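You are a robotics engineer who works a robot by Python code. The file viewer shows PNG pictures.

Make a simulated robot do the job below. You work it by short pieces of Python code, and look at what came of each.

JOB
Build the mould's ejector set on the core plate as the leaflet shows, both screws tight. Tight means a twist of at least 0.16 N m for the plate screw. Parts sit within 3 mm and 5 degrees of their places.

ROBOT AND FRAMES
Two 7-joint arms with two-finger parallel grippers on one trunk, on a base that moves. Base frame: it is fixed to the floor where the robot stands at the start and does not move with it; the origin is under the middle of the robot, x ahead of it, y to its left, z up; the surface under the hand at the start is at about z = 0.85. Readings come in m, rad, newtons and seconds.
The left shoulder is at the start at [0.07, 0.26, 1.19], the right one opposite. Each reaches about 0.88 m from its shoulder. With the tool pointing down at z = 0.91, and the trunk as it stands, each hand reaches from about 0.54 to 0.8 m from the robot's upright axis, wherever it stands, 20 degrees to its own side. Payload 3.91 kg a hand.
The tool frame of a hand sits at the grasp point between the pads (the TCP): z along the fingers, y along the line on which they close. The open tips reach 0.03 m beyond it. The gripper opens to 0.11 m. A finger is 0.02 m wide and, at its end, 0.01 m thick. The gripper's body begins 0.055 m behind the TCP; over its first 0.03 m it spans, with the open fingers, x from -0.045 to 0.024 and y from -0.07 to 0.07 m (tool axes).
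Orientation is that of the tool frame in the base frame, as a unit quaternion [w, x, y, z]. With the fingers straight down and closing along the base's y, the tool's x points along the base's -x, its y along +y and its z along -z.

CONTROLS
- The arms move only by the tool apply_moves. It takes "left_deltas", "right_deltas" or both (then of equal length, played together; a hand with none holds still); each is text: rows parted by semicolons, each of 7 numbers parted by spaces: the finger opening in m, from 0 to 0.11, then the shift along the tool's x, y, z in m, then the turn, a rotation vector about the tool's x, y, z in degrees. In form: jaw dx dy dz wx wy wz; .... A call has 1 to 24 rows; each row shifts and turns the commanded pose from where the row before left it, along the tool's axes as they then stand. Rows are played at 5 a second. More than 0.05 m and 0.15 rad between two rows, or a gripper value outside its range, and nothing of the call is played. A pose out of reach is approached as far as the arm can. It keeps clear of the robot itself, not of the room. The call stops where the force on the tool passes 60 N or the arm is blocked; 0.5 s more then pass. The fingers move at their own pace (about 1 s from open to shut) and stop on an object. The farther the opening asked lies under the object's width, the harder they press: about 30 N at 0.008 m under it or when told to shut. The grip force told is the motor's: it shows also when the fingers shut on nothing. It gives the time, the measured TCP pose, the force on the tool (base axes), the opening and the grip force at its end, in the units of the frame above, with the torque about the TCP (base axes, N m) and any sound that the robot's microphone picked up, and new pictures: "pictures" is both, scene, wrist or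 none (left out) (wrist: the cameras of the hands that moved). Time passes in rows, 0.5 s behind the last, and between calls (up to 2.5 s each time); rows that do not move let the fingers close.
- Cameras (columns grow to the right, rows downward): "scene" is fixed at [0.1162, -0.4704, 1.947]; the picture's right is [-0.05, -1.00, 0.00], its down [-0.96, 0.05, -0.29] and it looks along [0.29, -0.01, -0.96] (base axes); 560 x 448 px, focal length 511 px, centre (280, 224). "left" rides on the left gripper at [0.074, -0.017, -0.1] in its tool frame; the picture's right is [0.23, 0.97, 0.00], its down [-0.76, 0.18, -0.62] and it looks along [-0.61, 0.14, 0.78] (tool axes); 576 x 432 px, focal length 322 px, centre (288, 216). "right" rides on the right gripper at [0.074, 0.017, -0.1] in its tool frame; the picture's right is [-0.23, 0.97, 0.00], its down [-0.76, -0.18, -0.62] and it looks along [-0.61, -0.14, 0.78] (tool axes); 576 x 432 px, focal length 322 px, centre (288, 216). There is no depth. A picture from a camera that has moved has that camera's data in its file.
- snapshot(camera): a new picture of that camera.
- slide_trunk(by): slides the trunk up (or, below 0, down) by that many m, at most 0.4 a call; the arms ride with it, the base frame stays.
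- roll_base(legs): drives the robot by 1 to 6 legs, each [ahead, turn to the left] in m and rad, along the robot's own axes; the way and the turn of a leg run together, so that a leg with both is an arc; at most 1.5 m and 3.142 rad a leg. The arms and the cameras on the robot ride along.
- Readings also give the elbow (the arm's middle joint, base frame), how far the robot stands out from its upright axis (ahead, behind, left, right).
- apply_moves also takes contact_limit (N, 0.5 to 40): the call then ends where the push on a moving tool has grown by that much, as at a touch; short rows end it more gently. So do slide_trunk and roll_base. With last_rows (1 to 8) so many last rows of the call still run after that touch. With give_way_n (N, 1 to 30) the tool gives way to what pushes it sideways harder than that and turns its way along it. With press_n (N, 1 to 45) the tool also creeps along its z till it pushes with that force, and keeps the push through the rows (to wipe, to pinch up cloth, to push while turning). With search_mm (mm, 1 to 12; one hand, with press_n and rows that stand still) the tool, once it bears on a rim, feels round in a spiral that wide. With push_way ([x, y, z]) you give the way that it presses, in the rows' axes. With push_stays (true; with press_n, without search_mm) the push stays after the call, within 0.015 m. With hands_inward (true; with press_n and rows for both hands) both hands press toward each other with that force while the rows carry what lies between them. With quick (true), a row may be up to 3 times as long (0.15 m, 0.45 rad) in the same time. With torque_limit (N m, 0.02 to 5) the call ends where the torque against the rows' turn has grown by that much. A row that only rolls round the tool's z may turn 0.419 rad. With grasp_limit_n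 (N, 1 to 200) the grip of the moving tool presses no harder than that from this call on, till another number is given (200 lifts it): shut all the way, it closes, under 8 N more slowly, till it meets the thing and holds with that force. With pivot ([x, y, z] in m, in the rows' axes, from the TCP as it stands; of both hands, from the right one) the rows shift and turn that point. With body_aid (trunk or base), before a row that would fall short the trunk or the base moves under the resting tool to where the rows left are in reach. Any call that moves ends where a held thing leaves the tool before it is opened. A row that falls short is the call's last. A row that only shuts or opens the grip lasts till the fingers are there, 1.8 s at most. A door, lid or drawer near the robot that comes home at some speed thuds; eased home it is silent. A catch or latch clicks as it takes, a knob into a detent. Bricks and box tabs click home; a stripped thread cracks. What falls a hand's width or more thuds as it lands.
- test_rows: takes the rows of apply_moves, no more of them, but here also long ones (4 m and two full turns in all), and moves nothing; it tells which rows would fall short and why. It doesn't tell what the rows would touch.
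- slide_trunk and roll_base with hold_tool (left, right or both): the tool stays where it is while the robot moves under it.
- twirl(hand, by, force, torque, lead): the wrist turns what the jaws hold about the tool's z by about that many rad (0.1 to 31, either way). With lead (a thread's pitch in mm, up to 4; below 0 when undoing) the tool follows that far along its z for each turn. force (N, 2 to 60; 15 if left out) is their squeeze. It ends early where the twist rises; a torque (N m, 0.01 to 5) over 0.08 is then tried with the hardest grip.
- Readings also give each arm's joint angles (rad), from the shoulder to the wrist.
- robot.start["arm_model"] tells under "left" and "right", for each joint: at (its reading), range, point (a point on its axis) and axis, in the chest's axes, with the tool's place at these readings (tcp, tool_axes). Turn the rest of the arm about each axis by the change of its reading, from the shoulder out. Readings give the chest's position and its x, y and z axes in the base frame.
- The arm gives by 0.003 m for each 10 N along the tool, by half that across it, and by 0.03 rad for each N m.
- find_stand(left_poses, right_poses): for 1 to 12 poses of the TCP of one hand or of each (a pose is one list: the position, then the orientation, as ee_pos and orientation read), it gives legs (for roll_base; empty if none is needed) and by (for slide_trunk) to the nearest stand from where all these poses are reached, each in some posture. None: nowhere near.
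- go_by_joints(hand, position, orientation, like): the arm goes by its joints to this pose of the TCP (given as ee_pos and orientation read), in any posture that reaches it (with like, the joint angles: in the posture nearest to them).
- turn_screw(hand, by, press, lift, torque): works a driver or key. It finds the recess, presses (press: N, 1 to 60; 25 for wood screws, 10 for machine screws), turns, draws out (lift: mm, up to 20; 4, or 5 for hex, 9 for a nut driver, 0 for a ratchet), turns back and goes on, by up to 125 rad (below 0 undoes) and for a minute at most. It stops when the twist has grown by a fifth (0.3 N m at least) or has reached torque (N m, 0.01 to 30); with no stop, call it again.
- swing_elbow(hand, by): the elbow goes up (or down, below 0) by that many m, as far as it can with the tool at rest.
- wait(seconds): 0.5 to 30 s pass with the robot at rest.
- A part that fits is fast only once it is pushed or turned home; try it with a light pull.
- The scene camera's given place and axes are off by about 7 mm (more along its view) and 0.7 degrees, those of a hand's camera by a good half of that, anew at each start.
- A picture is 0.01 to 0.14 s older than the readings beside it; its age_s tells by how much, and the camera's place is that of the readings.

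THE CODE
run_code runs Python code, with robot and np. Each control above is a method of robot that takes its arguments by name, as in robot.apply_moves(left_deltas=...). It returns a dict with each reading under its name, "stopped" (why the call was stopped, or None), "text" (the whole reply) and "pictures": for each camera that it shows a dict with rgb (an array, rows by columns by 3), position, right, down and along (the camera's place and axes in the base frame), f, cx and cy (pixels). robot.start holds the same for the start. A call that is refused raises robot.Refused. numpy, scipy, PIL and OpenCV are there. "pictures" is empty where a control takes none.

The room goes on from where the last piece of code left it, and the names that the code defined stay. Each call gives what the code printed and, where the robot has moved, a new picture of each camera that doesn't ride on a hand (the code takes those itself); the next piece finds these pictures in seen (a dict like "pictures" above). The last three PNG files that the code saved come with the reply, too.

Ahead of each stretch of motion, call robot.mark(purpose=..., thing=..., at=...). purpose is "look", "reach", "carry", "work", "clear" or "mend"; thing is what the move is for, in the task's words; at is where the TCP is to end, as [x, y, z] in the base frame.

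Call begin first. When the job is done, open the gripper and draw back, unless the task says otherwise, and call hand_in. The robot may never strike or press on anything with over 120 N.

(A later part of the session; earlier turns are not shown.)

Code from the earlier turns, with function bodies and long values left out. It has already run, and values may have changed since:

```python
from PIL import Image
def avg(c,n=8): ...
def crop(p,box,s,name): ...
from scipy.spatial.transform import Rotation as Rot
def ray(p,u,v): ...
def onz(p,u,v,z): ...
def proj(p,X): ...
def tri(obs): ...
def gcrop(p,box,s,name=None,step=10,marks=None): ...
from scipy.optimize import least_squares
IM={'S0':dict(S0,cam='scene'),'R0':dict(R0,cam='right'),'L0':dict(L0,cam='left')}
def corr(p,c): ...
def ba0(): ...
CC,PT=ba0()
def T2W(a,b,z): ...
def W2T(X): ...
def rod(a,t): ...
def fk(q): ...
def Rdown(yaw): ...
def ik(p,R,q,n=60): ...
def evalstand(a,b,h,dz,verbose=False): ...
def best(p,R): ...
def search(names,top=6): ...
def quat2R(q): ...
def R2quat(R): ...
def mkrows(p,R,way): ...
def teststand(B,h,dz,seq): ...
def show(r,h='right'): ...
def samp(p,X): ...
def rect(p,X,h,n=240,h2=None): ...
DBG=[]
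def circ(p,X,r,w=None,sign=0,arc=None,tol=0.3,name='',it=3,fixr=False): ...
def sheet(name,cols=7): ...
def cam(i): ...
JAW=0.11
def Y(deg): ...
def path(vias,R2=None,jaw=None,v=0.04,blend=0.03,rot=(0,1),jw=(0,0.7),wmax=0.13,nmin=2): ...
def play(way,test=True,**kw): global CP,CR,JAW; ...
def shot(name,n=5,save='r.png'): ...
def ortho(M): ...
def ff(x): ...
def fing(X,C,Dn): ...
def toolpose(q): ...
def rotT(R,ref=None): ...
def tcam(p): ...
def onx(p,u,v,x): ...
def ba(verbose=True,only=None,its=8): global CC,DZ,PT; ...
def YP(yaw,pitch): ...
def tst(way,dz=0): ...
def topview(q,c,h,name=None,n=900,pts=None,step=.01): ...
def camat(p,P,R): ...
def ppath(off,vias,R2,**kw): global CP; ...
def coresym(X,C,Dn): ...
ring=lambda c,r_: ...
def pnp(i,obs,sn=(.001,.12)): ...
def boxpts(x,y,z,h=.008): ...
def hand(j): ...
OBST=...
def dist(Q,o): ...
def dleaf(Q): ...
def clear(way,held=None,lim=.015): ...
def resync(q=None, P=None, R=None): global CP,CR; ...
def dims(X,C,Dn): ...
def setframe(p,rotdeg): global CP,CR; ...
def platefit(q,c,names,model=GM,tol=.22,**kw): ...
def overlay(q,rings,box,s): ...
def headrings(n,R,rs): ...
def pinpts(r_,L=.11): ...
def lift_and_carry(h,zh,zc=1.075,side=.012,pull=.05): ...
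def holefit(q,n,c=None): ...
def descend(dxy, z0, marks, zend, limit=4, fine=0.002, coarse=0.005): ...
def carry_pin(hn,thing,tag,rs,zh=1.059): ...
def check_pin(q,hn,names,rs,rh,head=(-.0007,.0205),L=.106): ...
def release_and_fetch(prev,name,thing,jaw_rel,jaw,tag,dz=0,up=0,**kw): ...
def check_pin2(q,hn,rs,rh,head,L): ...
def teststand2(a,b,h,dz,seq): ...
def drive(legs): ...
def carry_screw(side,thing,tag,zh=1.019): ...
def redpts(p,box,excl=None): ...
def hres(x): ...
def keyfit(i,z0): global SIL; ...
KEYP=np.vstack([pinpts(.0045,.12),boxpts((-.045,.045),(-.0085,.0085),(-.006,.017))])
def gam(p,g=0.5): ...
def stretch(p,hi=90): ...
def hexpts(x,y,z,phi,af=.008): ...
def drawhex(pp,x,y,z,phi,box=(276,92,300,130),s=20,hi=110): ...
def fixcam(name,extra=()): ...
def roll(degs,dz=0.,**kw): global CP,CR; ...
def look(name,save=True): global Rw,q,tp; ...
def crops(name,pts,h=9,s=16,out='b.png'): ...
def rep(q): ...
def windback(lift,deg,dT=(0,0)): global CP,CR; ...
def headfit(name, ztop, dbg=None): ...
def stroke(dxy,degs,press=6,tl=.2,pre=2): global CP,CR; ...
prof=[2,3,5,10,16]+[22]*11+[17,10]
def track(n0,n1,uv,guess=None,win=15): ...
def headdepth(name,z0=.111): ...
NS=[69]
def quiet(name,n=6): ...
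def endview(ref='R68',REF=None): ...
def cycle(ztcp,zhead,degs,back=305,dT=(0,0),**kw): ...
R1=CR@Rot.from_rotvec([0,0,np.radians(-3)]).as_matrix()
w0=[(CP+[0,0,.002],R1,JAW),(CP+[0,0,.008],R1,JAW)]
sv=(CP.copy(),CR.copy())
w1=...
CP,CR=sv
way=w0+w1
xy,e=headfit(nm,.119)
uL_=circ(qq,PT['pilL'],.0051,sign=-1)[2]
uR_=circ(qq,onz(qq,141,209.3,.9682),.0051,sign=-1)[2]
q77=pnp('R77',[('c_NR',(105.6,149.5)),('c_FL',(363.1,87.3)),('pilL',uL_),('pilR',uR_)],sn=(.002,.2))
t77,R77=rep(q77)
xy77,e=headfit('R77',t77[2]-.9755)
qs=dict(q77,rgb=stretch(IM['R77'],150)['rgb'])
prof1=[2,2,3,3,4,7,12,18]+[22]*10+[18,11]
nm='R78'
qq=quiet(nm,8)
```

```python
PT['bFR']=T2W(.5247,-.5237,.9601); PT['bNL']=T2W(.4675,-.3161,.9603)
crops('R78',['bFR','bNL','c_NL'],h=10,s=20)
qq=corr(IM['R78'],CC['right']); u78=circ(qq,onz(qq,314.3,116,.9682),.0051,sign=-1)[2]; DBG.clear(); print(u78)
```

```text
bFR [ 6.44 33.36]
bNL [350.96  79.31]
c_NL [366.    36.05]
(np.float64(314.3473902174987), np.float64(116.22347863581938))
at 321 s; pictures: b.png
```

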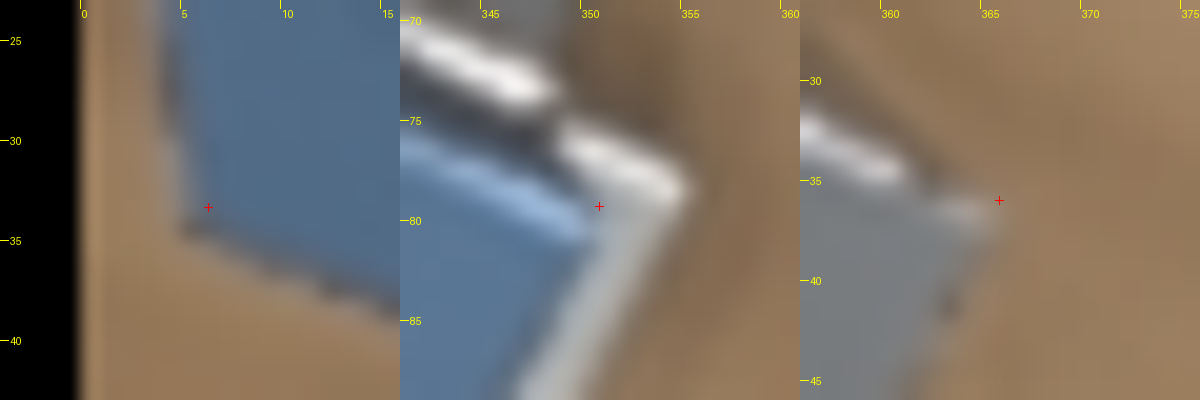

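```python
q78=pnp('R78',[('bFR',(5.1,34.9)),('bNL',(351.0,80.3)),('c_NL',(366.2,36.7)),('pilL',u78)],sn=(.002,.2)); t78,_=rep(q78)
REF78=[('c_NL',(366.2,36.7)),('pilL',u78)]
for k,u in (('tA',(86,51)),('tB',(112,61)),('tC',(262,55)),('tD',(281,64))):
    PT[k]=onz(q78,*u,.9602); REF78.append((k,u))
zt=t78[2]; zh=zt-headdepth('R78')[0]; print('head top',zh)
for k in range(2):
    assert zh>.9725
    r=cycle(zt,zh,prof,press=5,back=305 if k or True else 300)
    if r['stopped']: break
    zt,zh,nm=endview('R78',REF78)
    if zt-zh>.1135: break
```

```text
pnp res 0.44 d [ 0.4 -1.4  0.9]
TCP true [ 0.4953 -0.352   1.0849] tilt [0.21 0.08] tip [ 0.4957 -0.3518  0.9689]
head top 0.9740427705459153
t 324.9 stopped: None
 T [ 0.4953 -0.3521  1.0924] rot(T) [  -0.02    0.19 -109.29] F(T) [0.4 0.3 0.1] M(T) [-0.02  0.    0.01] open 0.0177 ff 29.9
 q [-0.148, 2.344, -0.187, 1.92, -0.93, 0.588, -2.461] base [-0.2844, -0.5611, 1.123] chest [-0.2831, -0.5591, 1.1927]
 | right joints allow a turn about the tool's z of: [5.585, -0.524]
R79 offset mm [-0.72  0.05] 0.11476590971194867
t 329.7 stopped: None
 T [ 0.4961 -0.3516  1.085 ] rot(T) [  0.33   0.04 -54.48] F(T) [-0.8  2.   3. ] M(T) [0.22 0.12 0.  ] open 0.0177 ff 30.4
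 q [-0.178, 2.046, 0.204, 1.88, -1.415, 0.442, 2.768] base [-0.2844, -0.5611, 1.123] chest [-0.2834, -0.5592, 1.1927]
 | right joints allow a turn about the tool's z of: [0.175, -5.934]
pnp res 0.38 d [-0.4 -0.2 -0.4]
TCP true [ 0.4954 -0.3527  1.084 ] tilt [0.1  0.38] tip [ 0.4956 -0.3519  0.968 ]
R80 track err [1.6 4.8 2.3 3.3 2.8 2.6] key in 5.3 mm, head top z 0.9733
t 333.3 stopped: None
 T [ 0.4984 -0.3533  1.0904] rot(T) [  -0.13    0.27 -109.29] F(T) [ 0.5  0.1 -1.4] M(T) [ 0.   -0.01  0.03] open 0.0177 ff 29.7
 q [-0.15, 2.34, -0.188, 1.916, -0.93, 0.586, -2.464] base [-0.2844, -0.5611, 1.123] chest [-0.2826, -0.5595, 1.193]
 | right joints allow a turn about the tool's z of: [5.585, -0.524]
R81 offset mm [0.62 0.35] 0.11605502651019606
t 338.0 stopped: None
 T [ 0.4939 -0.3515  1.0837] rot(T) [  0.21  -0.31 -54.48] F(T) [0.6 0.6 2.1] M(T) [ 0.04 -0.08  0.01] open 0.0177 ff 29.9
 q [-0.19, 2.049, 0.209, 1.883, -1.414, 0.436, 2.779] base [-0.2844, -0.5611, 1.123] chest [-0.2834, -0.5592, 1.193]
 | right joints allow a turn about the tool's z of: [0.175, -5.934]
pnp res 0.4 d [ 0.5  0.2 -0.1]
TCP true [ 0.4949 -0.3521  1.0828] tilt [0.4  0.04] tip [ 0.4957 -0.352   0.9668]
R82 track err [3.3 4.9 3.7 4.5 2.1 1.7] key in 5.3 mm, head top z 0.9720
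at 338 s; pictures: scene
```

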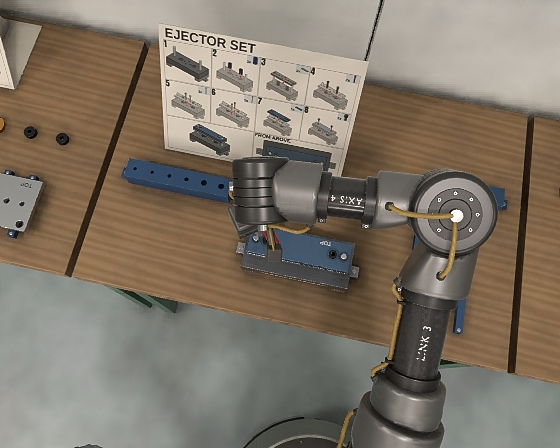

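```python
robot.mark(purpose='work',thing='left plate screw, with the hex key',at=[float(x) for x in T2W(.4957,-.3518,1.0815)])
prof2=[2,3,6,12,20,23,23,23,23,23,22,20,17,14,12,11,10,9,8,8,8,8]
r=cycle(zt,zh,prof2,press=5,pre=1)
if not r['stopped']: zt,zh,nm=endview('R78',REF78)
```

```text
t 341.6 stopped: None
 T [ 0.496  -0.3512  1.089 ] rot(T) [   0.27    0.13 -109.07] F(T) [ 0.1 -0.1 -1.2] M(T) [ 0.01 -0.02 -0.01] open 0.0177 ff 30.5
 q [-0.159, 2.374, -0.229, 1.927, -0.864, 0.59, -2.447] base [-0.2844, -0.5611, 1.125] chest [-0.2831, -0.5591, 1.193]
 | right joints allow a turn about the tool's z of: [5.585, -0.524]
R83 offset mm [-0.38 -0.34] 0.05219743750976136
t 347.0 stopped: None
 T [ 0.4962 -0.3521  1.0819] rot(T) [  0.33   0.04 -54.37] F(T) [-0.7  1.3  3.4] M(T) [0.15 0.06 0.02] open 0.0177 ff 30.4
 q [-0.176, 2.054, 0.18, 1.885, -1.391, 0.442, 2.775] base [-0.2844, -0.5611, 1.123] chest [-0.2831, -0.5586, 1.1926]
 | right joints allow a turn about the tool's z of: [0.175, -5.934]
pnp res 0.42 d [ 0.1 -0.8 -0.6]
TCP true [ 0.4952 -0.3528  1.0817] tilt [0.21 0.39] tip [ 0.4957 -0.352   0.9657]
R84 track err [2.1 4.2 2.9 3.6 4.5 3.3] key in 5.3 mm, head top z 0.9710
at 347 s; pictures: scene
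```

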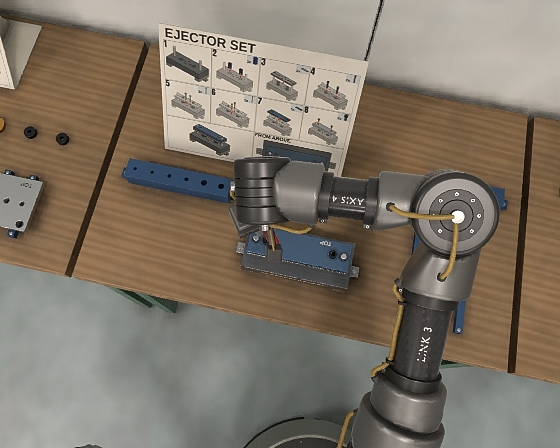

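```python
r=cycle(zt,zh,[2,3]+[4]*20,back=245,press=5,pre=1,tl=.22)
tot=85
while not r['stopped'] and abs(r['right_moment'][2])<.12 and tot<240:
    n=min(24,int((245-tot)/4)); 
    r=roll([4]*n,press_n=5,torque_limit=.22); tot+=4*n
nm='R%d'%NS[0]; NS[0]+=1; qq=quiet(nm,8); rep(qq); print(headdepth(nm))
Image.fromarray(IM[nm]['rgb']).resize((1152,864),Image.LANCZOS).save('r.png')
```

```text
t 350.2 stopped: None
 T [ 0.4979 -0.3522  1.0873] rot(T) [  -0.13    0.1  -169.15] F(T) [-0.3  0.6 -1.1] M(T) [-0.02  0.    0.01] open 0.0177 ff 30.1
 q [-0.157, 2.354, -0.208, 1.922, -0.897, 0.586, -1.408] base [-0.2844, -0.5611, 1.123] chest [-0.2814, -0.5602, 1.1923]
 | right joints allow a turn about the tool's z of: [4.538, -1.571]
R85 offset mm [-0.03 -0.68] 0.09070361604442212
t 355.5 stopped: None
 T [ 0.4957 -0.3521  1.0818] rot(T) [ -0.08  -0.11 105.82] F(T) [0.9 1.3 4. ] M(T) [ 0.07 -0.11  0.04] open 0.0177 ff 30.1
 q [-0.15, 2.241, -0.079, 1.916, -1.08, 0.529, 0.042] base [-0.2844, -0.5611, 1.123] chest [-0.2819, -0.5597, 1.1923]
 | right joints allow a turn about the tool's z of: [2.967, -3.142]
t 360.9 stopped: None
 T [ 0.4954 -0.3523  1.0814] rot(T) [ 0.29 -0.37  9.87] F(T) [1.8 1.8 2.7] M(T) [ 0.12 -0.11  0.02] open 0.0177 ff 30.1
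 q [-0.152, 2.138, 0.054, 1.904, -1.253, 0.48, 1.684] base [-0.2844, -0.5611, 1.123] chest [-0.2819, -0.5598, 1.1923]
 | right joints allow a turn about the tool's z of: [1.222, -4.712]
t 364.7 stopped: None
 T [ 0.4955 -0.352   1.0816] rot(T) [  0.38  -0.29 -54.12] F(T) [1.3 1.1 4.2] M(T) [ 0.12 -0.07  0.06] open 0.0177 ff 29.6
 q [-0.169, 2.086, 0.136, 1.895, -1.344, 0.452, 2.786] base [-0.2844, -0.5611, 1.123] chest [-0.2835, -0.5583, 1.1911]
 | right joints allow a turn about the tool's z of: [0.175, -5.934]
TCP true [ 0.4952 -0.3506  1.0796] tilt [0.33 0.17] tip [ 0.4959 -0.3503  0.9636]
(np.float64(0.1106584865088142), array([-0.0002,  0.    ]))
at 365 s; pictures: scene, r.png
```

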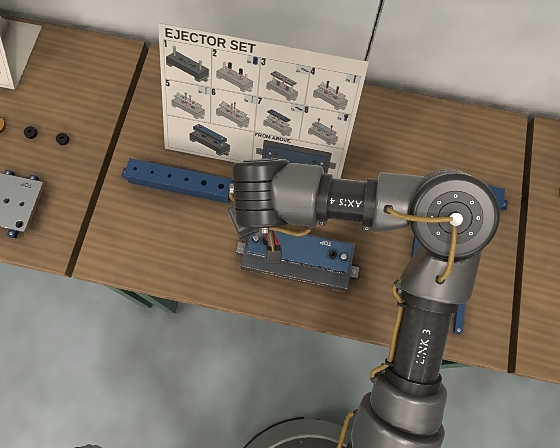

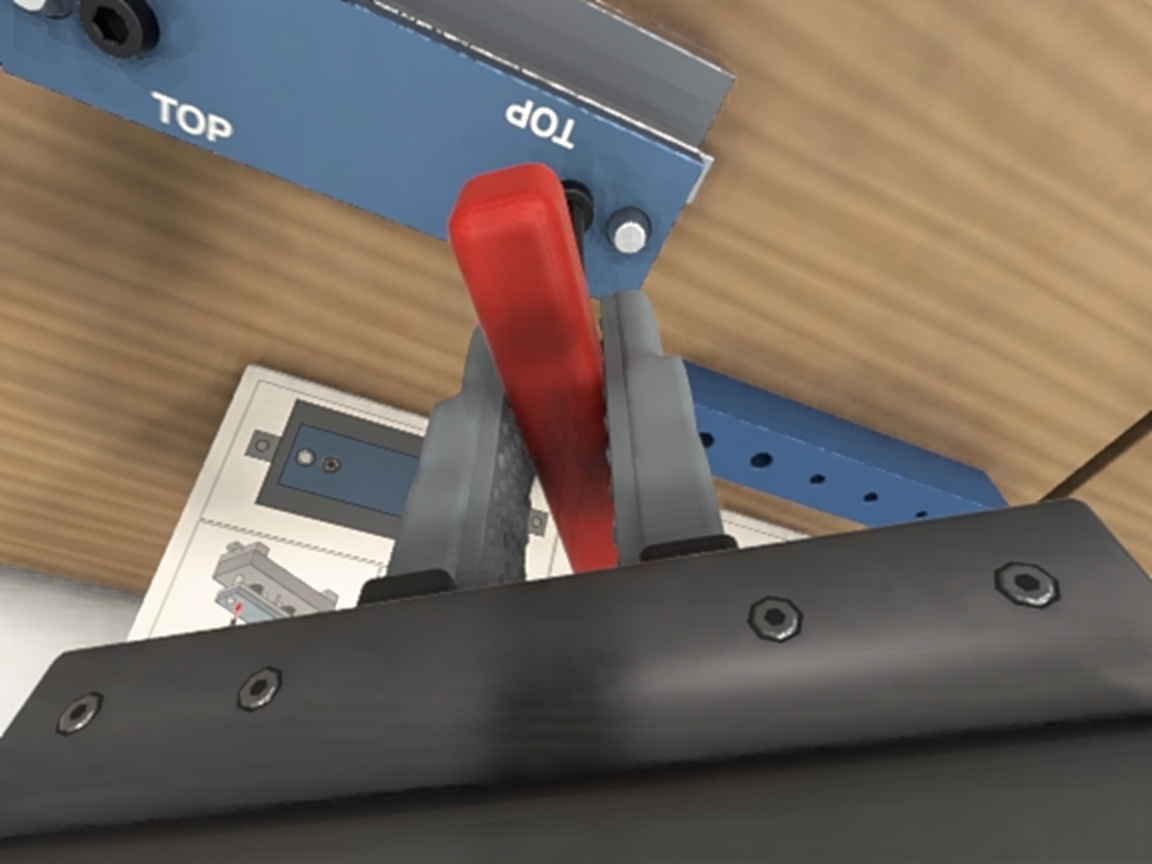

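```python
zt,zh,nm=endview('R78',REF78)
qq=corr(IM[nm],CC['right'])
```

```text
pnp res 5.47 d [-1.3 -0.6 -0.5]
TCP true [ 0.4951 -0.3521  1.0797] tilt [0.41 0.13] tip [ 0.4959 -0.3518  0.9637]
R87 track err [ 2.7  4.8  2.6 40.5  2.9  2.4] key in 5.4 mm, head top z 0.9690
at 365 s; pictures: none, as the robot has not moved
```

```python
REFb=[x for x in REF78 if x[0]!='tB']
zt,zh,nm=endview('R78',REFb)
```

```text
pnp res 0.49 d [-1.  -0.3 -1.3]
TCP true [ 0.4948 -0.3521  1.0805] tilt [0.44 0.08] tip [ 0.4957 -0.352   0.9645]
R88 track err [2.8 4.7 2.4 2.8 2.4] key in 5.3 mm, head top z 0.9698
at 365 s; pictures: none, as the robot has not moved
```

```python
r=cycle(zt,zh,[2,3]+[4]*20,back=185,press=5,pre=1,tl=.22)
if not r['stopped'] and abs(r['right_moment'][2])<.12:
    r=roll([4]*24,press_n=5,torque_limit=.22)
nm='R%d'%NS[0]; NS[0]+=1; qq=quiet(nm,8); rep(qq); print(headdepth(nm))
Image.fromarray(IM[nm]['rgb']).resize((1152,864),Image.LANCZOS).save('r.png')
```

```text
t 367.3 stopped: None
 T [ 0.4958 -0.3509  1.0865] rot(T) [ -0.2   -0.03 131.03] F(T) [ 0.3  0.3 -2. ] M(T) [-0.01  0.04  0.  ] open 0.0177 ff 30.0
 q [-0.154, 2.302, -0.138, 1.922, -0.995, 0.559, -0.377] base [-0.2844, -0.5611, 1.123] chest [-0.2832, -0.5585, 1.1915]
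 | right joints allow a turn about the tool's z of: [3.316, -2.618]
R89 offset mm [-0.32  0.28] 0.18578600344841334
t 369.6 stopped: stopped in row 9 (right hand): the torque grew by the amount asked; the commanded pose is now the measured one
 T [ 0.4947 -0.3507  1.0822] rot(T) [  0.     0.   112.35] F(T) [-0.2  0.5 -1.9] M(T) [0.02 0.06 0.02] open 0.0177 ff 30.1
 q [-0.154, 2.267, -0.113, 1.92, -1.031, 0.539, -0.063] base [-0.2844, -0.5611, 1.123] chest [-0.2831, -0.5584, 1.1915]
 | right joints allow a turn about the tool's z of: [3.142, -2.967]
 | stopped in row 9 (right hand): the torque grew by the amount asked; the commanded pose is now the measured one
TCP true [ 0.4968 -0.3529  1.0802] tilt [ 0.09 -0.2 ] tip [ 0.497  -0.3533  0.9642]
(np.float64(0.11090981792806293), array([-0.0002,  0.    ]))
at 370 s; pictures: scene, r.png
```

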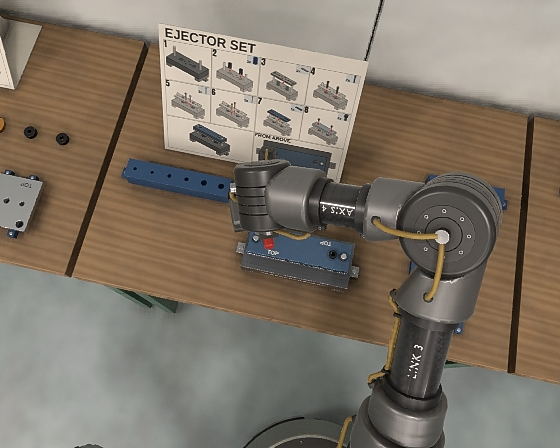

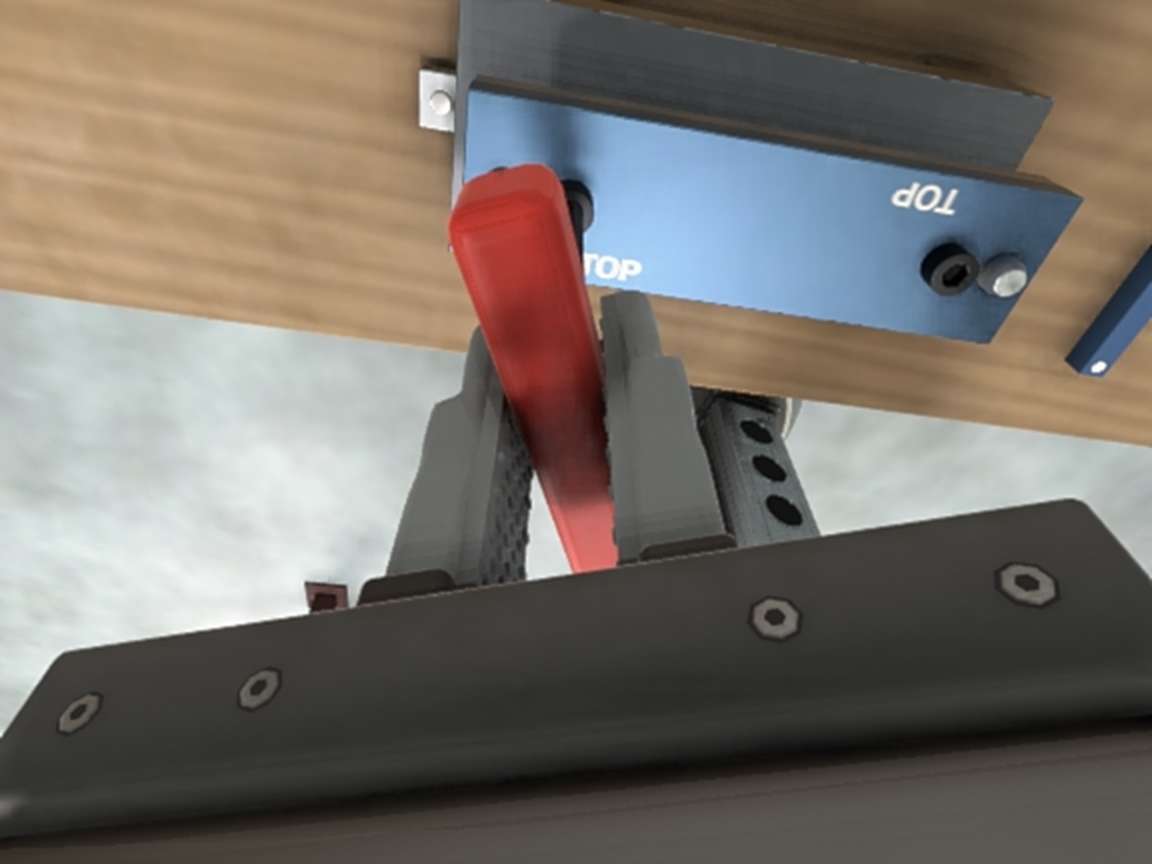

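```python
robot.mark(purpose='work',thing='left plate screw, final tightening with the hex key',at=[float(x) for x in T2W(.4957,-.3518,1.0805)])
r=roll([.7]*22,press_n=4,torque_limit=.28)
nm='R%d'%NS[0]; NS[0]+=1; qq=quiet(nm,8); rep(qq); print(nm,headdepth(nm))
crops(nm,['c_FR','c_FL','c_NL','pilR'],h=10,s=20)
```

```text
t 371.1 stopped: stopped in row 5 (right hand): the torque grew by the amount asked; the commanded pose is now the measured one
 T [ 0.4948 -0.3507  1.0819] rot(T) [  0.     0.   110.52] F(T) [-0.4 -0.7  0.4] M(T) [0.02 0.04 0.08] open 0.0177 ff 30.0
 q [-0.155, 2.264, -0.11, 1.918, -1.035, 0.539, -0.03] base [-0.2844, -0.5611, 1.125] chest [-0.2832, -0.5586, 1.1915]
 | right joints allow a turn about the tool's z of: [2.967, -2.967]
 | stopped in row 5 (right hand): the torque grew by the amount asked; the commanded pose is now the measured one
TCP true [ 0.4956 -0.3531  1.0805] tilt [ 0.05 -0.11] tip [ 0.4957 -0.3533  0.9645]
R91 (np.float64(0.11039494923310592), array([-0.0002, -0.    ]))
c_FR [529.56  41.02]
c_FL [225.91  -5.42]
c_NL [224.8  128.14]
pilR [508.13 133.95]
at 371 s; pictures: scene, b.png
```

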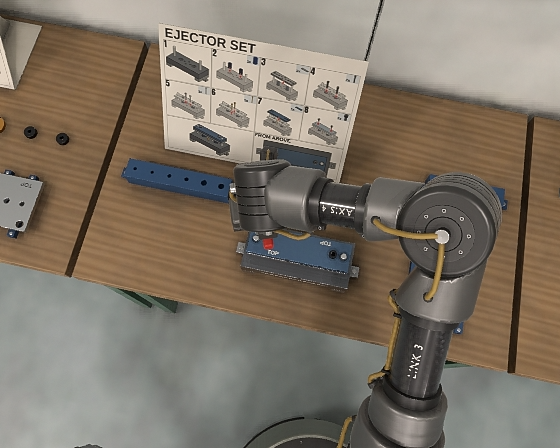

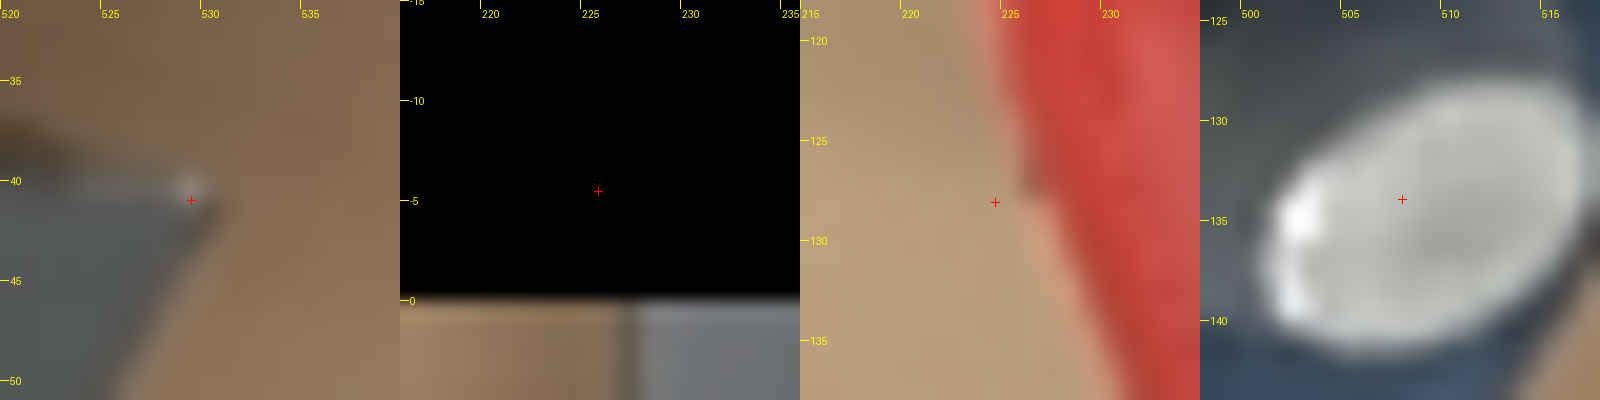

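```python
qq=corr(IM['R91'],CC['right'])
uR91=circ(qq,onz(qq,509.5,134.7,.9682),.0051,sign=-1)[2]; print(uR91)
PT['bFL']=T2W(.5254,-.3165,.9604); PT['bNR']=T2W(.4669,-.5239,.9601)
crops('R91',['bFL','bFR','bNR'],h=10,s=20)
q91=pnp('R91',[('c_FR',(531.0,40.4)),('c_NL',(225.9,128.2)),('pilR',uR91)],sn=(.002,.2)); t91,R91=rep(q91)
print('left head top',t91[2]-headdepth('R91')[0])
ua=circ(q77,T2W(.4957,-.4882,.9692),.0078,tol=.15,name='77')[2]; ub=circ(q91,T2W(.4957,-.4882,.9695),.0078,tol=.15,name='91')[2]; sheet('c.png')
s=least_squares(lambda X:np.r_[proj(q77,X)-ua,proj(q91,X)-ub],T2W(.4957,-.4882,.97),x_scale=1e-3); print('right head top',W2T(s.x),s.fun.round(2))
```

```text
(np.float64(509.70935495576475), np.float64(134.8450156433301))
bFL [230.59  45.68]
bFR [545.13  90.25]
bNR [498.9  166.01]
pnp res 0.63 d [-0.5 -0.8  0. ]
TCP true [ 0.4959 -0.3523  1.0801] tilt [-0.08 -0.08] tip [ 0.4957 -0.3525  0.9641]
left head top 0.9696914493395997
right head top [ 0.4956 -0.4878  0.97  ] [-0.34  0.3  -0.29 -0.22]
at 371 s; pictures: b.png, c.png
```

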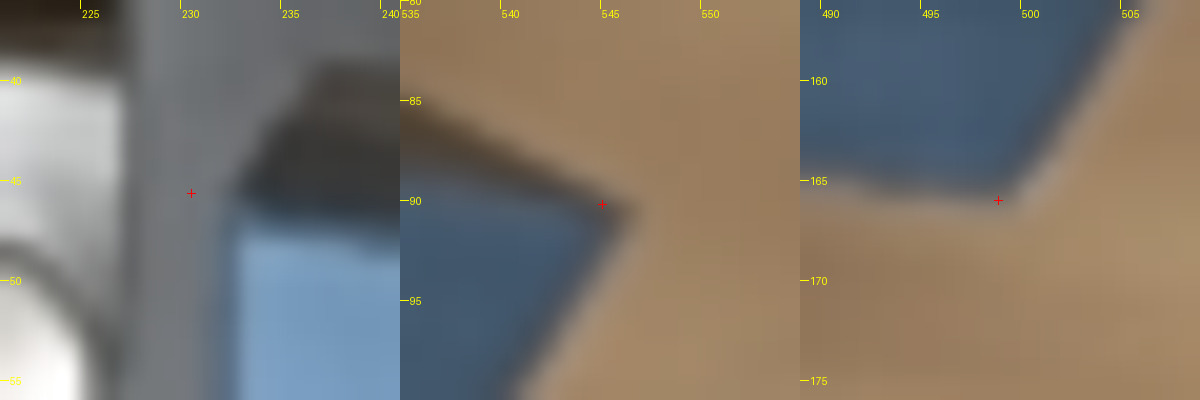

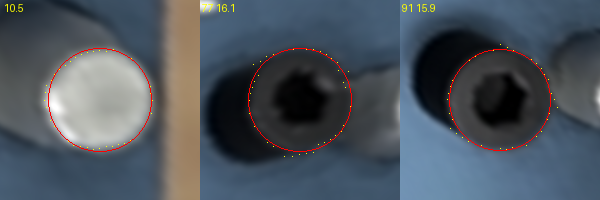

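```python
CP=t91.copy()
R1=CR@Rot.from_rotvec([0,0,np.radians(-3)]).as_matrix()
w0=[(CP+[0,0,.002],R1,JAW),(CP+[0,0,.009],R1,JAW)]
sv=(CP.copy(),CR.copy()); CP,CR=w0[-1][0],R1
c0=W2T(CP)
w1=path([(c0[0],c0[1],1.115),(.575,-.565,1.112),(.7245,-.8145,1.045),(.7245,-.8145,1.012)],R2=Y(90),v=.042,blend=[.022,.1,.028],rot=(.06,.88))
CP,CR=sv
way=w0+w1
print(len(way),[tuple(np.round(W2T(p_),3)) for p_,_,_ in way])
print(OBST.keys())
clear(way[2:],held=(.0177,KEYP),lim=.03)
print(robot.test_rows(right_deltas=mkrows(CP,CR,way))['text'])
```

```text
23 [(np.float64(0.496), np.float64(-0.352), np.float64(1.082)), (np.float64(0.496), np.float64(-0.352), np.float64(1.089)), (np.float64(0.496), np.float64(-0.353), np.float64(1.099)), (np.float64(0.5), np.float64(-0.365), np.float64(1.114)), (np.float64(0.511), np.float64(-0.393), np.float64(1.114)), (np.float64(0.522), np.float64(-0.422), np.float64(1.114)), (np.float64(0.532), np.float64(-0.45), np.float64(1.114)), (np.float64(0.543), np.float64(-0.479), np.float64(1.113)), (np.float64(0.554), np.float64(-0.507), np.float64(1.112)), (np.float64(0.566), np.float64(-0.535), np.float64(1.11)), (np.float64(0.579), np.float64(-0.562), np.float64(1.107)), (np.float64(0.592), np.float64(-0.589), np.float64(1.103)), (np.float64(0.606), np.float64(-0.616), np.float64(1.097)), (np.float64(0.621), np.float64(-0.642), np.float64(1.091)), (np.float64(0.636), np.float64(-0.667), np.float64(1.085)), (np.float64(0.652), np.float64(-0.693), np.float64(1.078)), (np.float64(0.667), np.float64(-0.718), np.float64(1.071)), (np.float64(0.682), np.float64(-0.744), np.float64(1.064)), (np.float64(0.697), np.float64(-0.769), np.float64(1.057)), (np.float64(0.713), np.float64(-0.795), np.float64(1.05)), (np.float64(0.723), np.float64(-0.812), np.float64(1.034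)), (np.float64(0.724), np.float64(-0.814), np.float64(1.018)), (np.float64(0.724), np.float64(-0.814), np.float64(1.012))]
dict_keys(['core', 'pilL', 'pilR', 'table', 'plate', 'rack', 'scL', 'scR', 'srack'])
clearance mm: {'held-pilL': (np.float64(10.4), 1), 'held-plate': (np.float64(8.4), 1), 'held-scL': (np.float64(-3.9), 1), 'held-srack': (np.float64(8.0), 21)}
every row is in reach
at 371 s; pictures: scene
```

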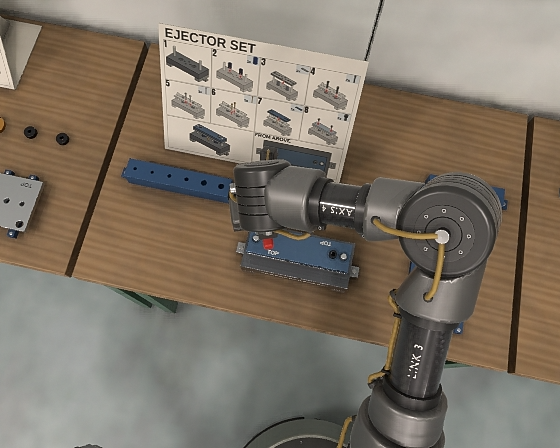

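```python
robot.mark(purpose='carry',thing='hex key back to its rack',at=[float(x) for x in T2W(.7245,-.8145,1.012)])
r=play(way)
nm='R92'; NS[0]=93; qq=quiet(nm,8); tK,RK=rep(qq)
Image.fromarray(IM[nm]['rgb']).resize((1152,864),Image.LANCZOS).save('r.png')
drawhex(IM[nm],0,0,.116,30,box=(272,82,304,122),s=20,hi=180).save('a.png')
for k in ('h1','h2','hk','rboltR'): print(k,W2T(PT[k]),proj(qq,PT[k]))
```

```text
rows 23 cmd [ 0.7245 -0.8145  1.012 ]
t 376.1 stopped: None
 T [ 0.7255 -0.8145  1.0131] rot(T) [-0.25  0.05  0.2 ] F(T) [-0.2  0.1 -2.1] M(T) [0.01 0.02 0.02] open 0.0177 ff 30.0
 q [0.653, 2.0, -1.618, 0.768, -1.114, 0.876, 0.356] base [-0.2844, -0.5611, 1.123] chest [-0.2826, -0.5596, 1.1915]
 | right joints allow a turn about the tool's z of: [2.967, -5.061]
TCP true [ 0.7244 -0.8147  1.0115] tilt [-0.23 -0.11] tip [ 0.7239 -0.8149  0.8955]
h1 [ 0.7241 -0.6951  0.8876] [314.9104 228.7098]
h2 [ 0.7241 -0.7399  0.8876] [305.5754 188.8716]
hk [ 0.7246 -0.8145  0.8877] [284.0684 100.7253]
rboltR [ 0.7243 -0.8568  0.8546] [270.2646  23.5188]
at 376 s; pictures: scene, r.png, a.png
```

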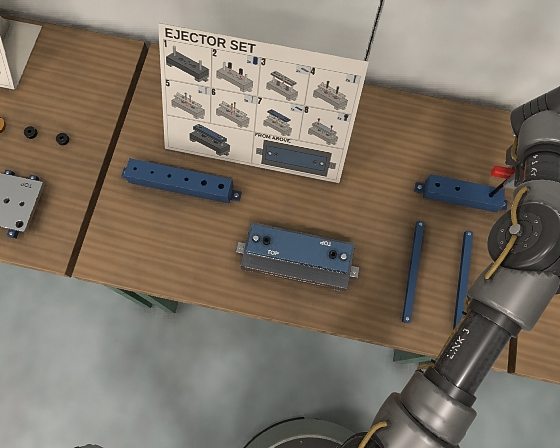

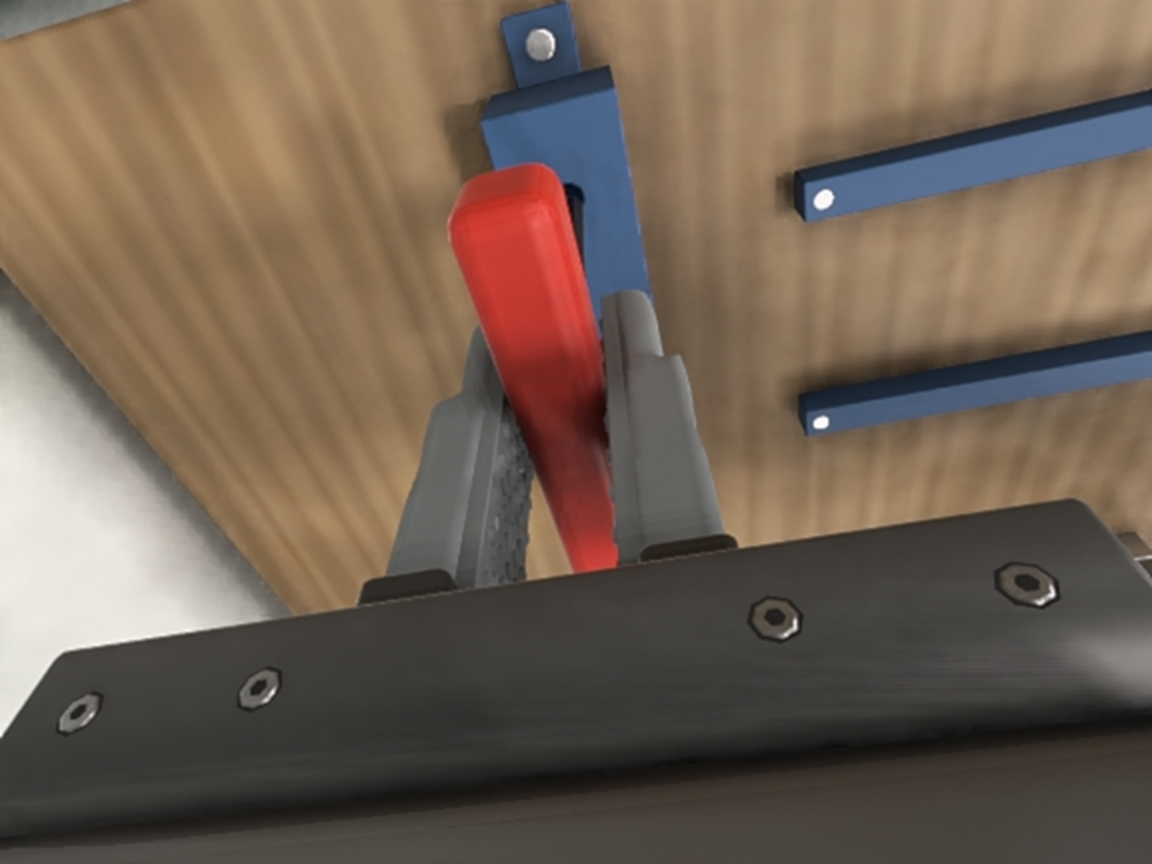

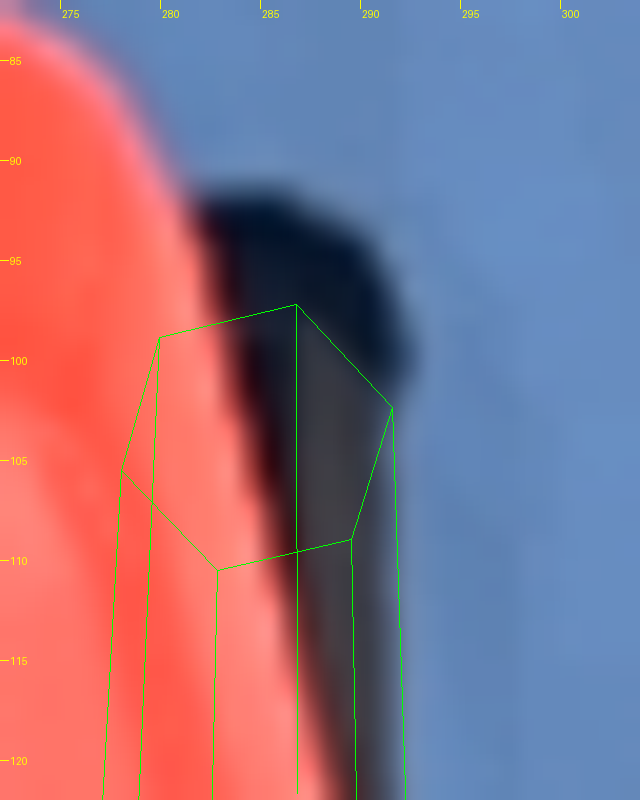

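```python
robot.mark(purpose='carry',thing='hex key into its rack hole',at=[float(x) for x in T2W(.7245,-.8145,.970)])
way=descend((.0002,0),1.0117,[1.004],.9685)
print(len(way))
r=play(way,contact_limit=4)
nm='R93'; NS[0]=94; qq=quiet(nm,8); tK,RK=rep(qq)
Image.fromarray(IM[nm]['rgb']).resize((1152,864),Image.LANCZOS).save('r.png')
```

```text
13
rows 13 cmd [ 0.7247 -0.8145  0.9688]
t 379.0 stopped: None
 T [ 0.7243 -0.8136  0.9707] rot(T) [-0.5   0.1   0.11] F(T) [ 0.2 -1.7 -0.9] M(T) [-0.19  0.   -0.01] open 0.0177 ff 30.1
 q [0.799, 1.965, -1.716, 0.787, -1.079, 0.785, 0.387] base [-0.2844, -0.5611, 1.123] chest [-0.2828, -0.56, 1.1915]
 | right joints allow a turn about the tool's z of: [3.142, -5.061]
TCP true [ 0.724  -0.814   0.9687] tilt [-0.2  -0.42] tip [ 0.7236 -0.8148  0.8527]
at 379 s; pictures: scene, r.png
```

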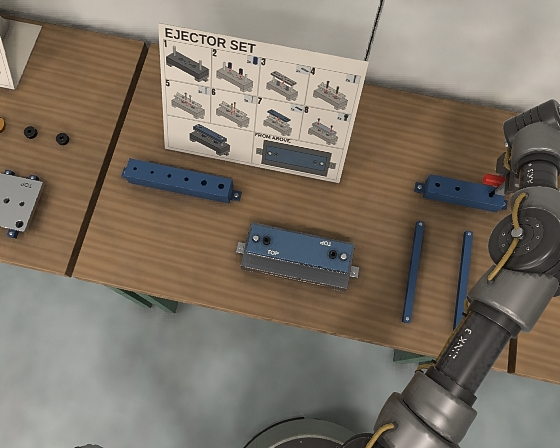

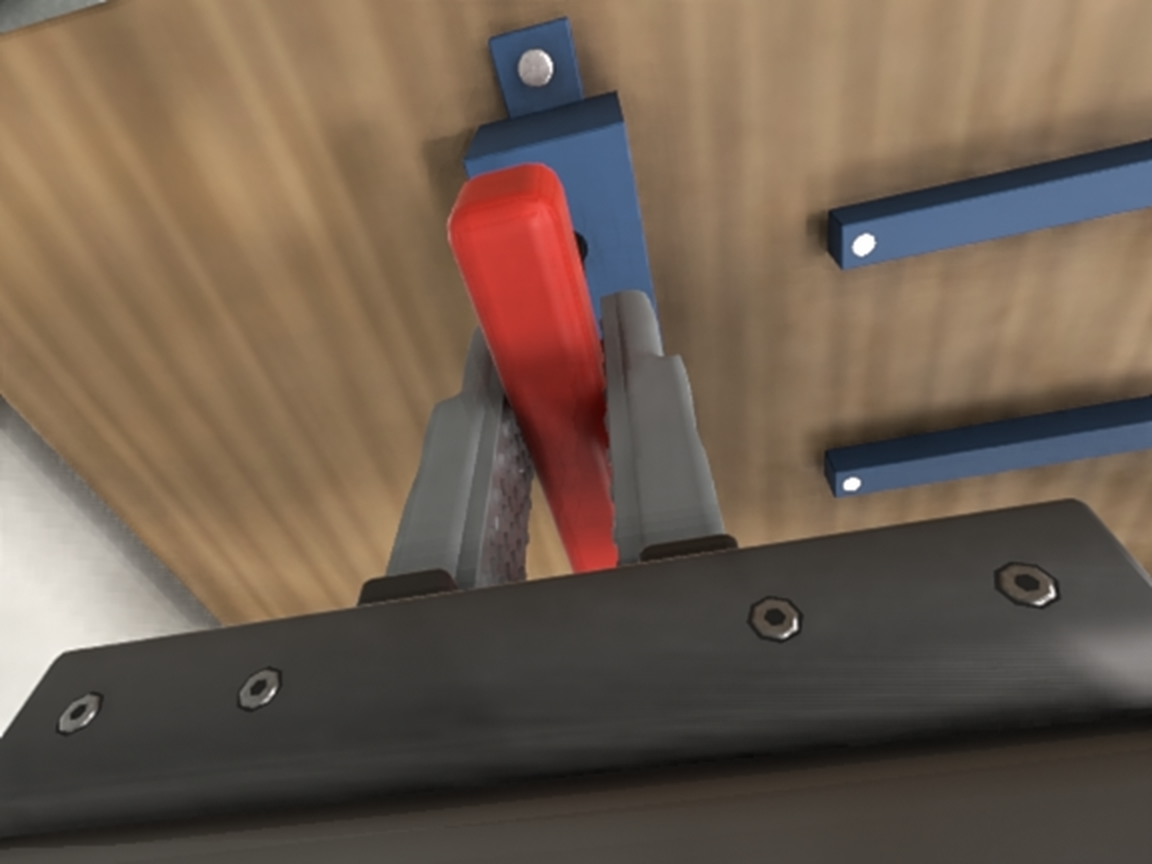

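```python
robot.mark(purpose='clear',thing='hex key, left in its rack',at=[float(x) for x in T2W(.66,-.80,1.11)])
w0=[(CP.copy(),CR,.05),(CP.copy(),CR,.05),(CP.copy(),CR,.05)]
JAW=.05; c0=W2T(CP)
w1=path([(c0[0],c0[1],1.07),(.66,-.80,1.11)],v=.03,blend=.04)
way=w0+w1
r=play(way)
nm='R94'; qq=quiet(nm,6)
Image.fromarray(IM[nm]['rgb']).resize((1152,864),Image.LANCZOS).save('r.png')
s=avg('scene',8); IM['Send']=s
gcrop(s,(110,10,560,350),3,'a.png',step=50)
```

```text
rows 12 cmd [ 0.66 -0.8   1.11]
t 382.2 stopped: None
 T [ 0.66   -0.7981  1.112 ] rot(T) [-0.09  0.07  0.11] F(T) [ 0.8 -0.2  0. ] M(T) [0.   0.   0.04] open 0.0496 ff 0.0
 q [0.593, 2.33, -1.391, 1.194, -1.211, 0.789, 0.461] base [-0.2844, -0.5611, 1.125] chest [-0.2838, -0.5599, 1.1907]
 | right joints allow a turn about the tool's z of: [2.618, -5.061]
at 382 s; pictures: scene, r.png, a.png
```

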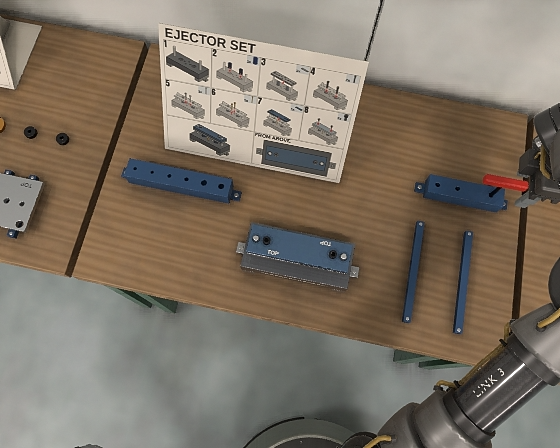

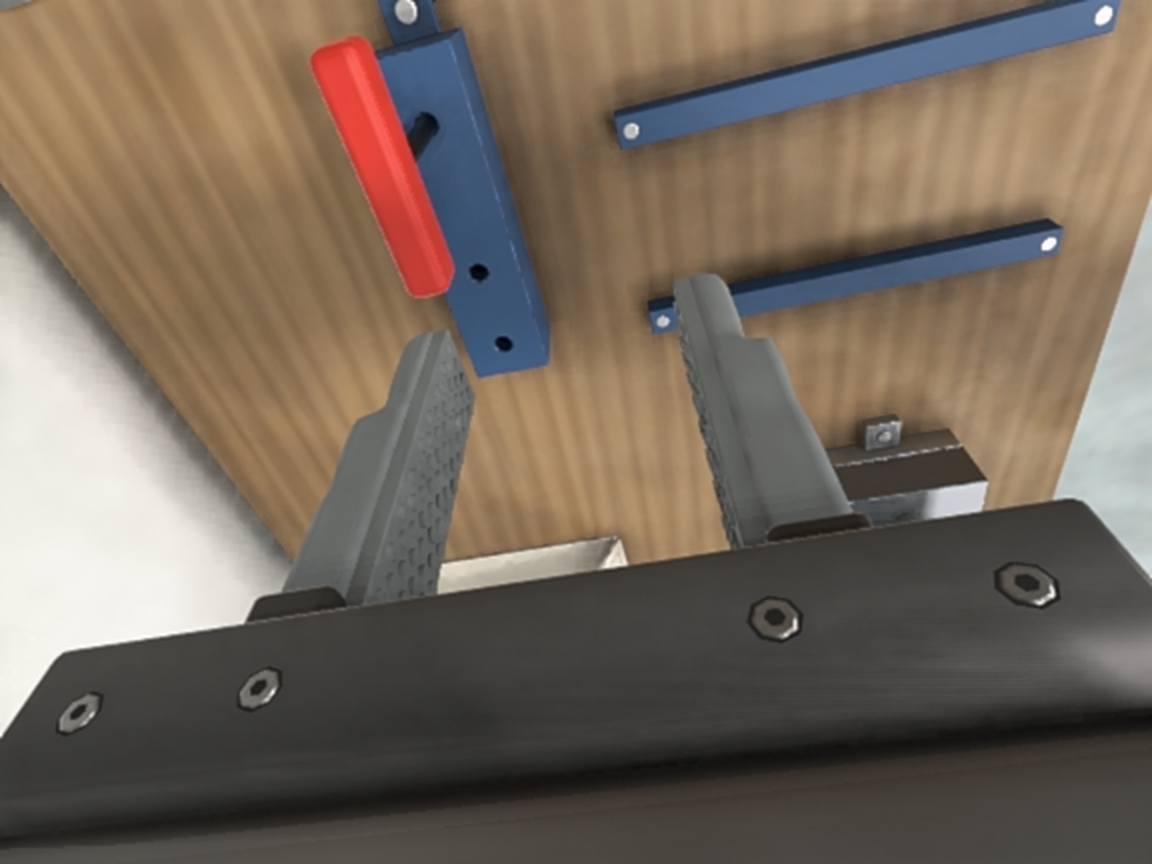

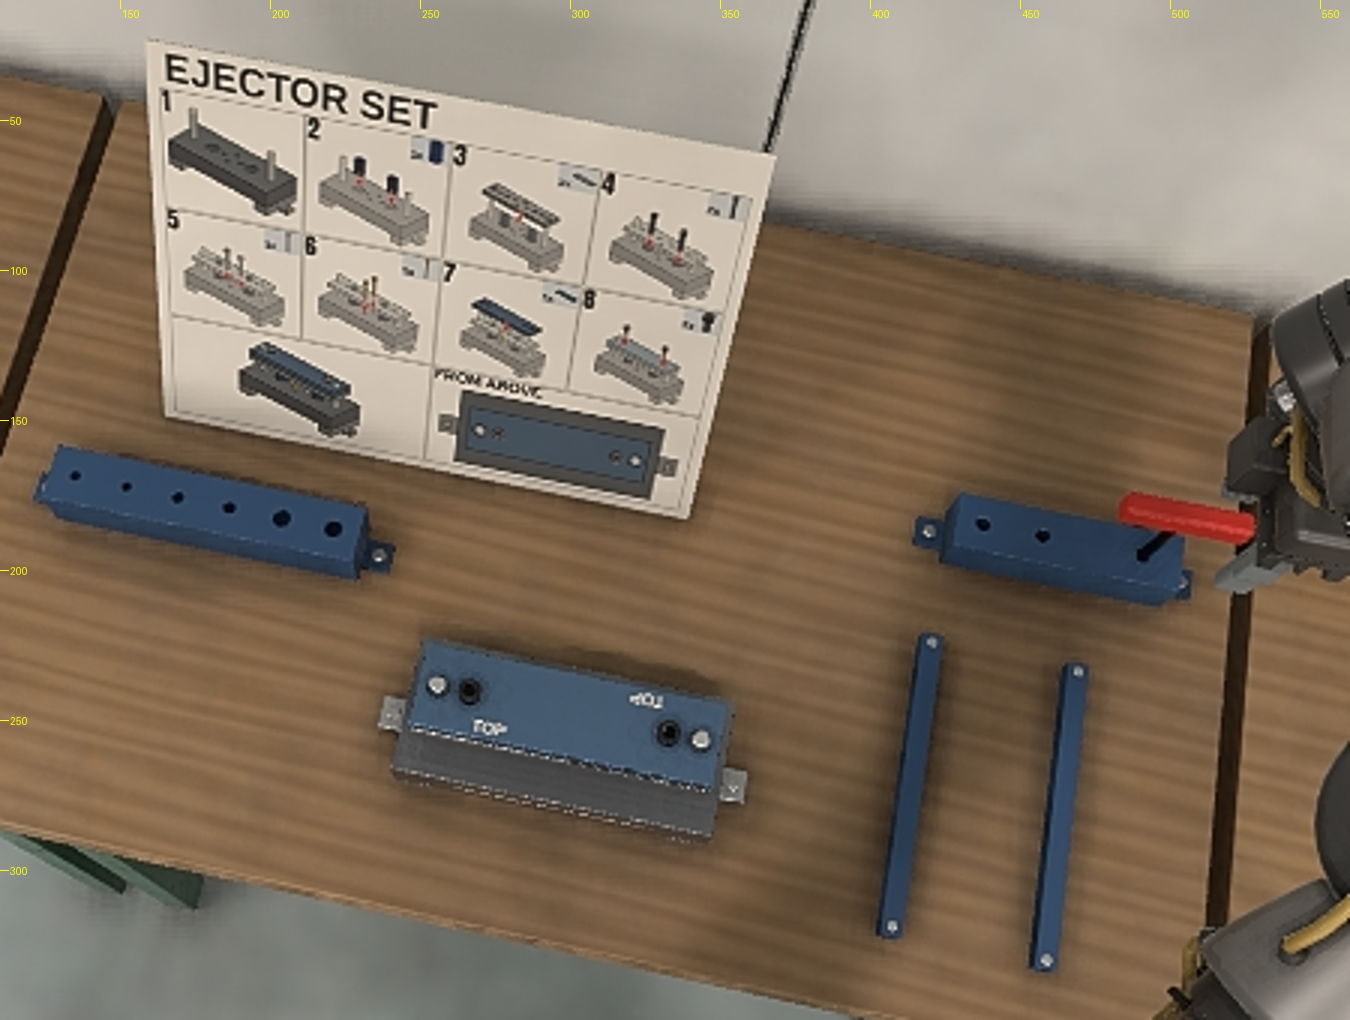

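Request:
hand_in()

```text
Handed in.
```

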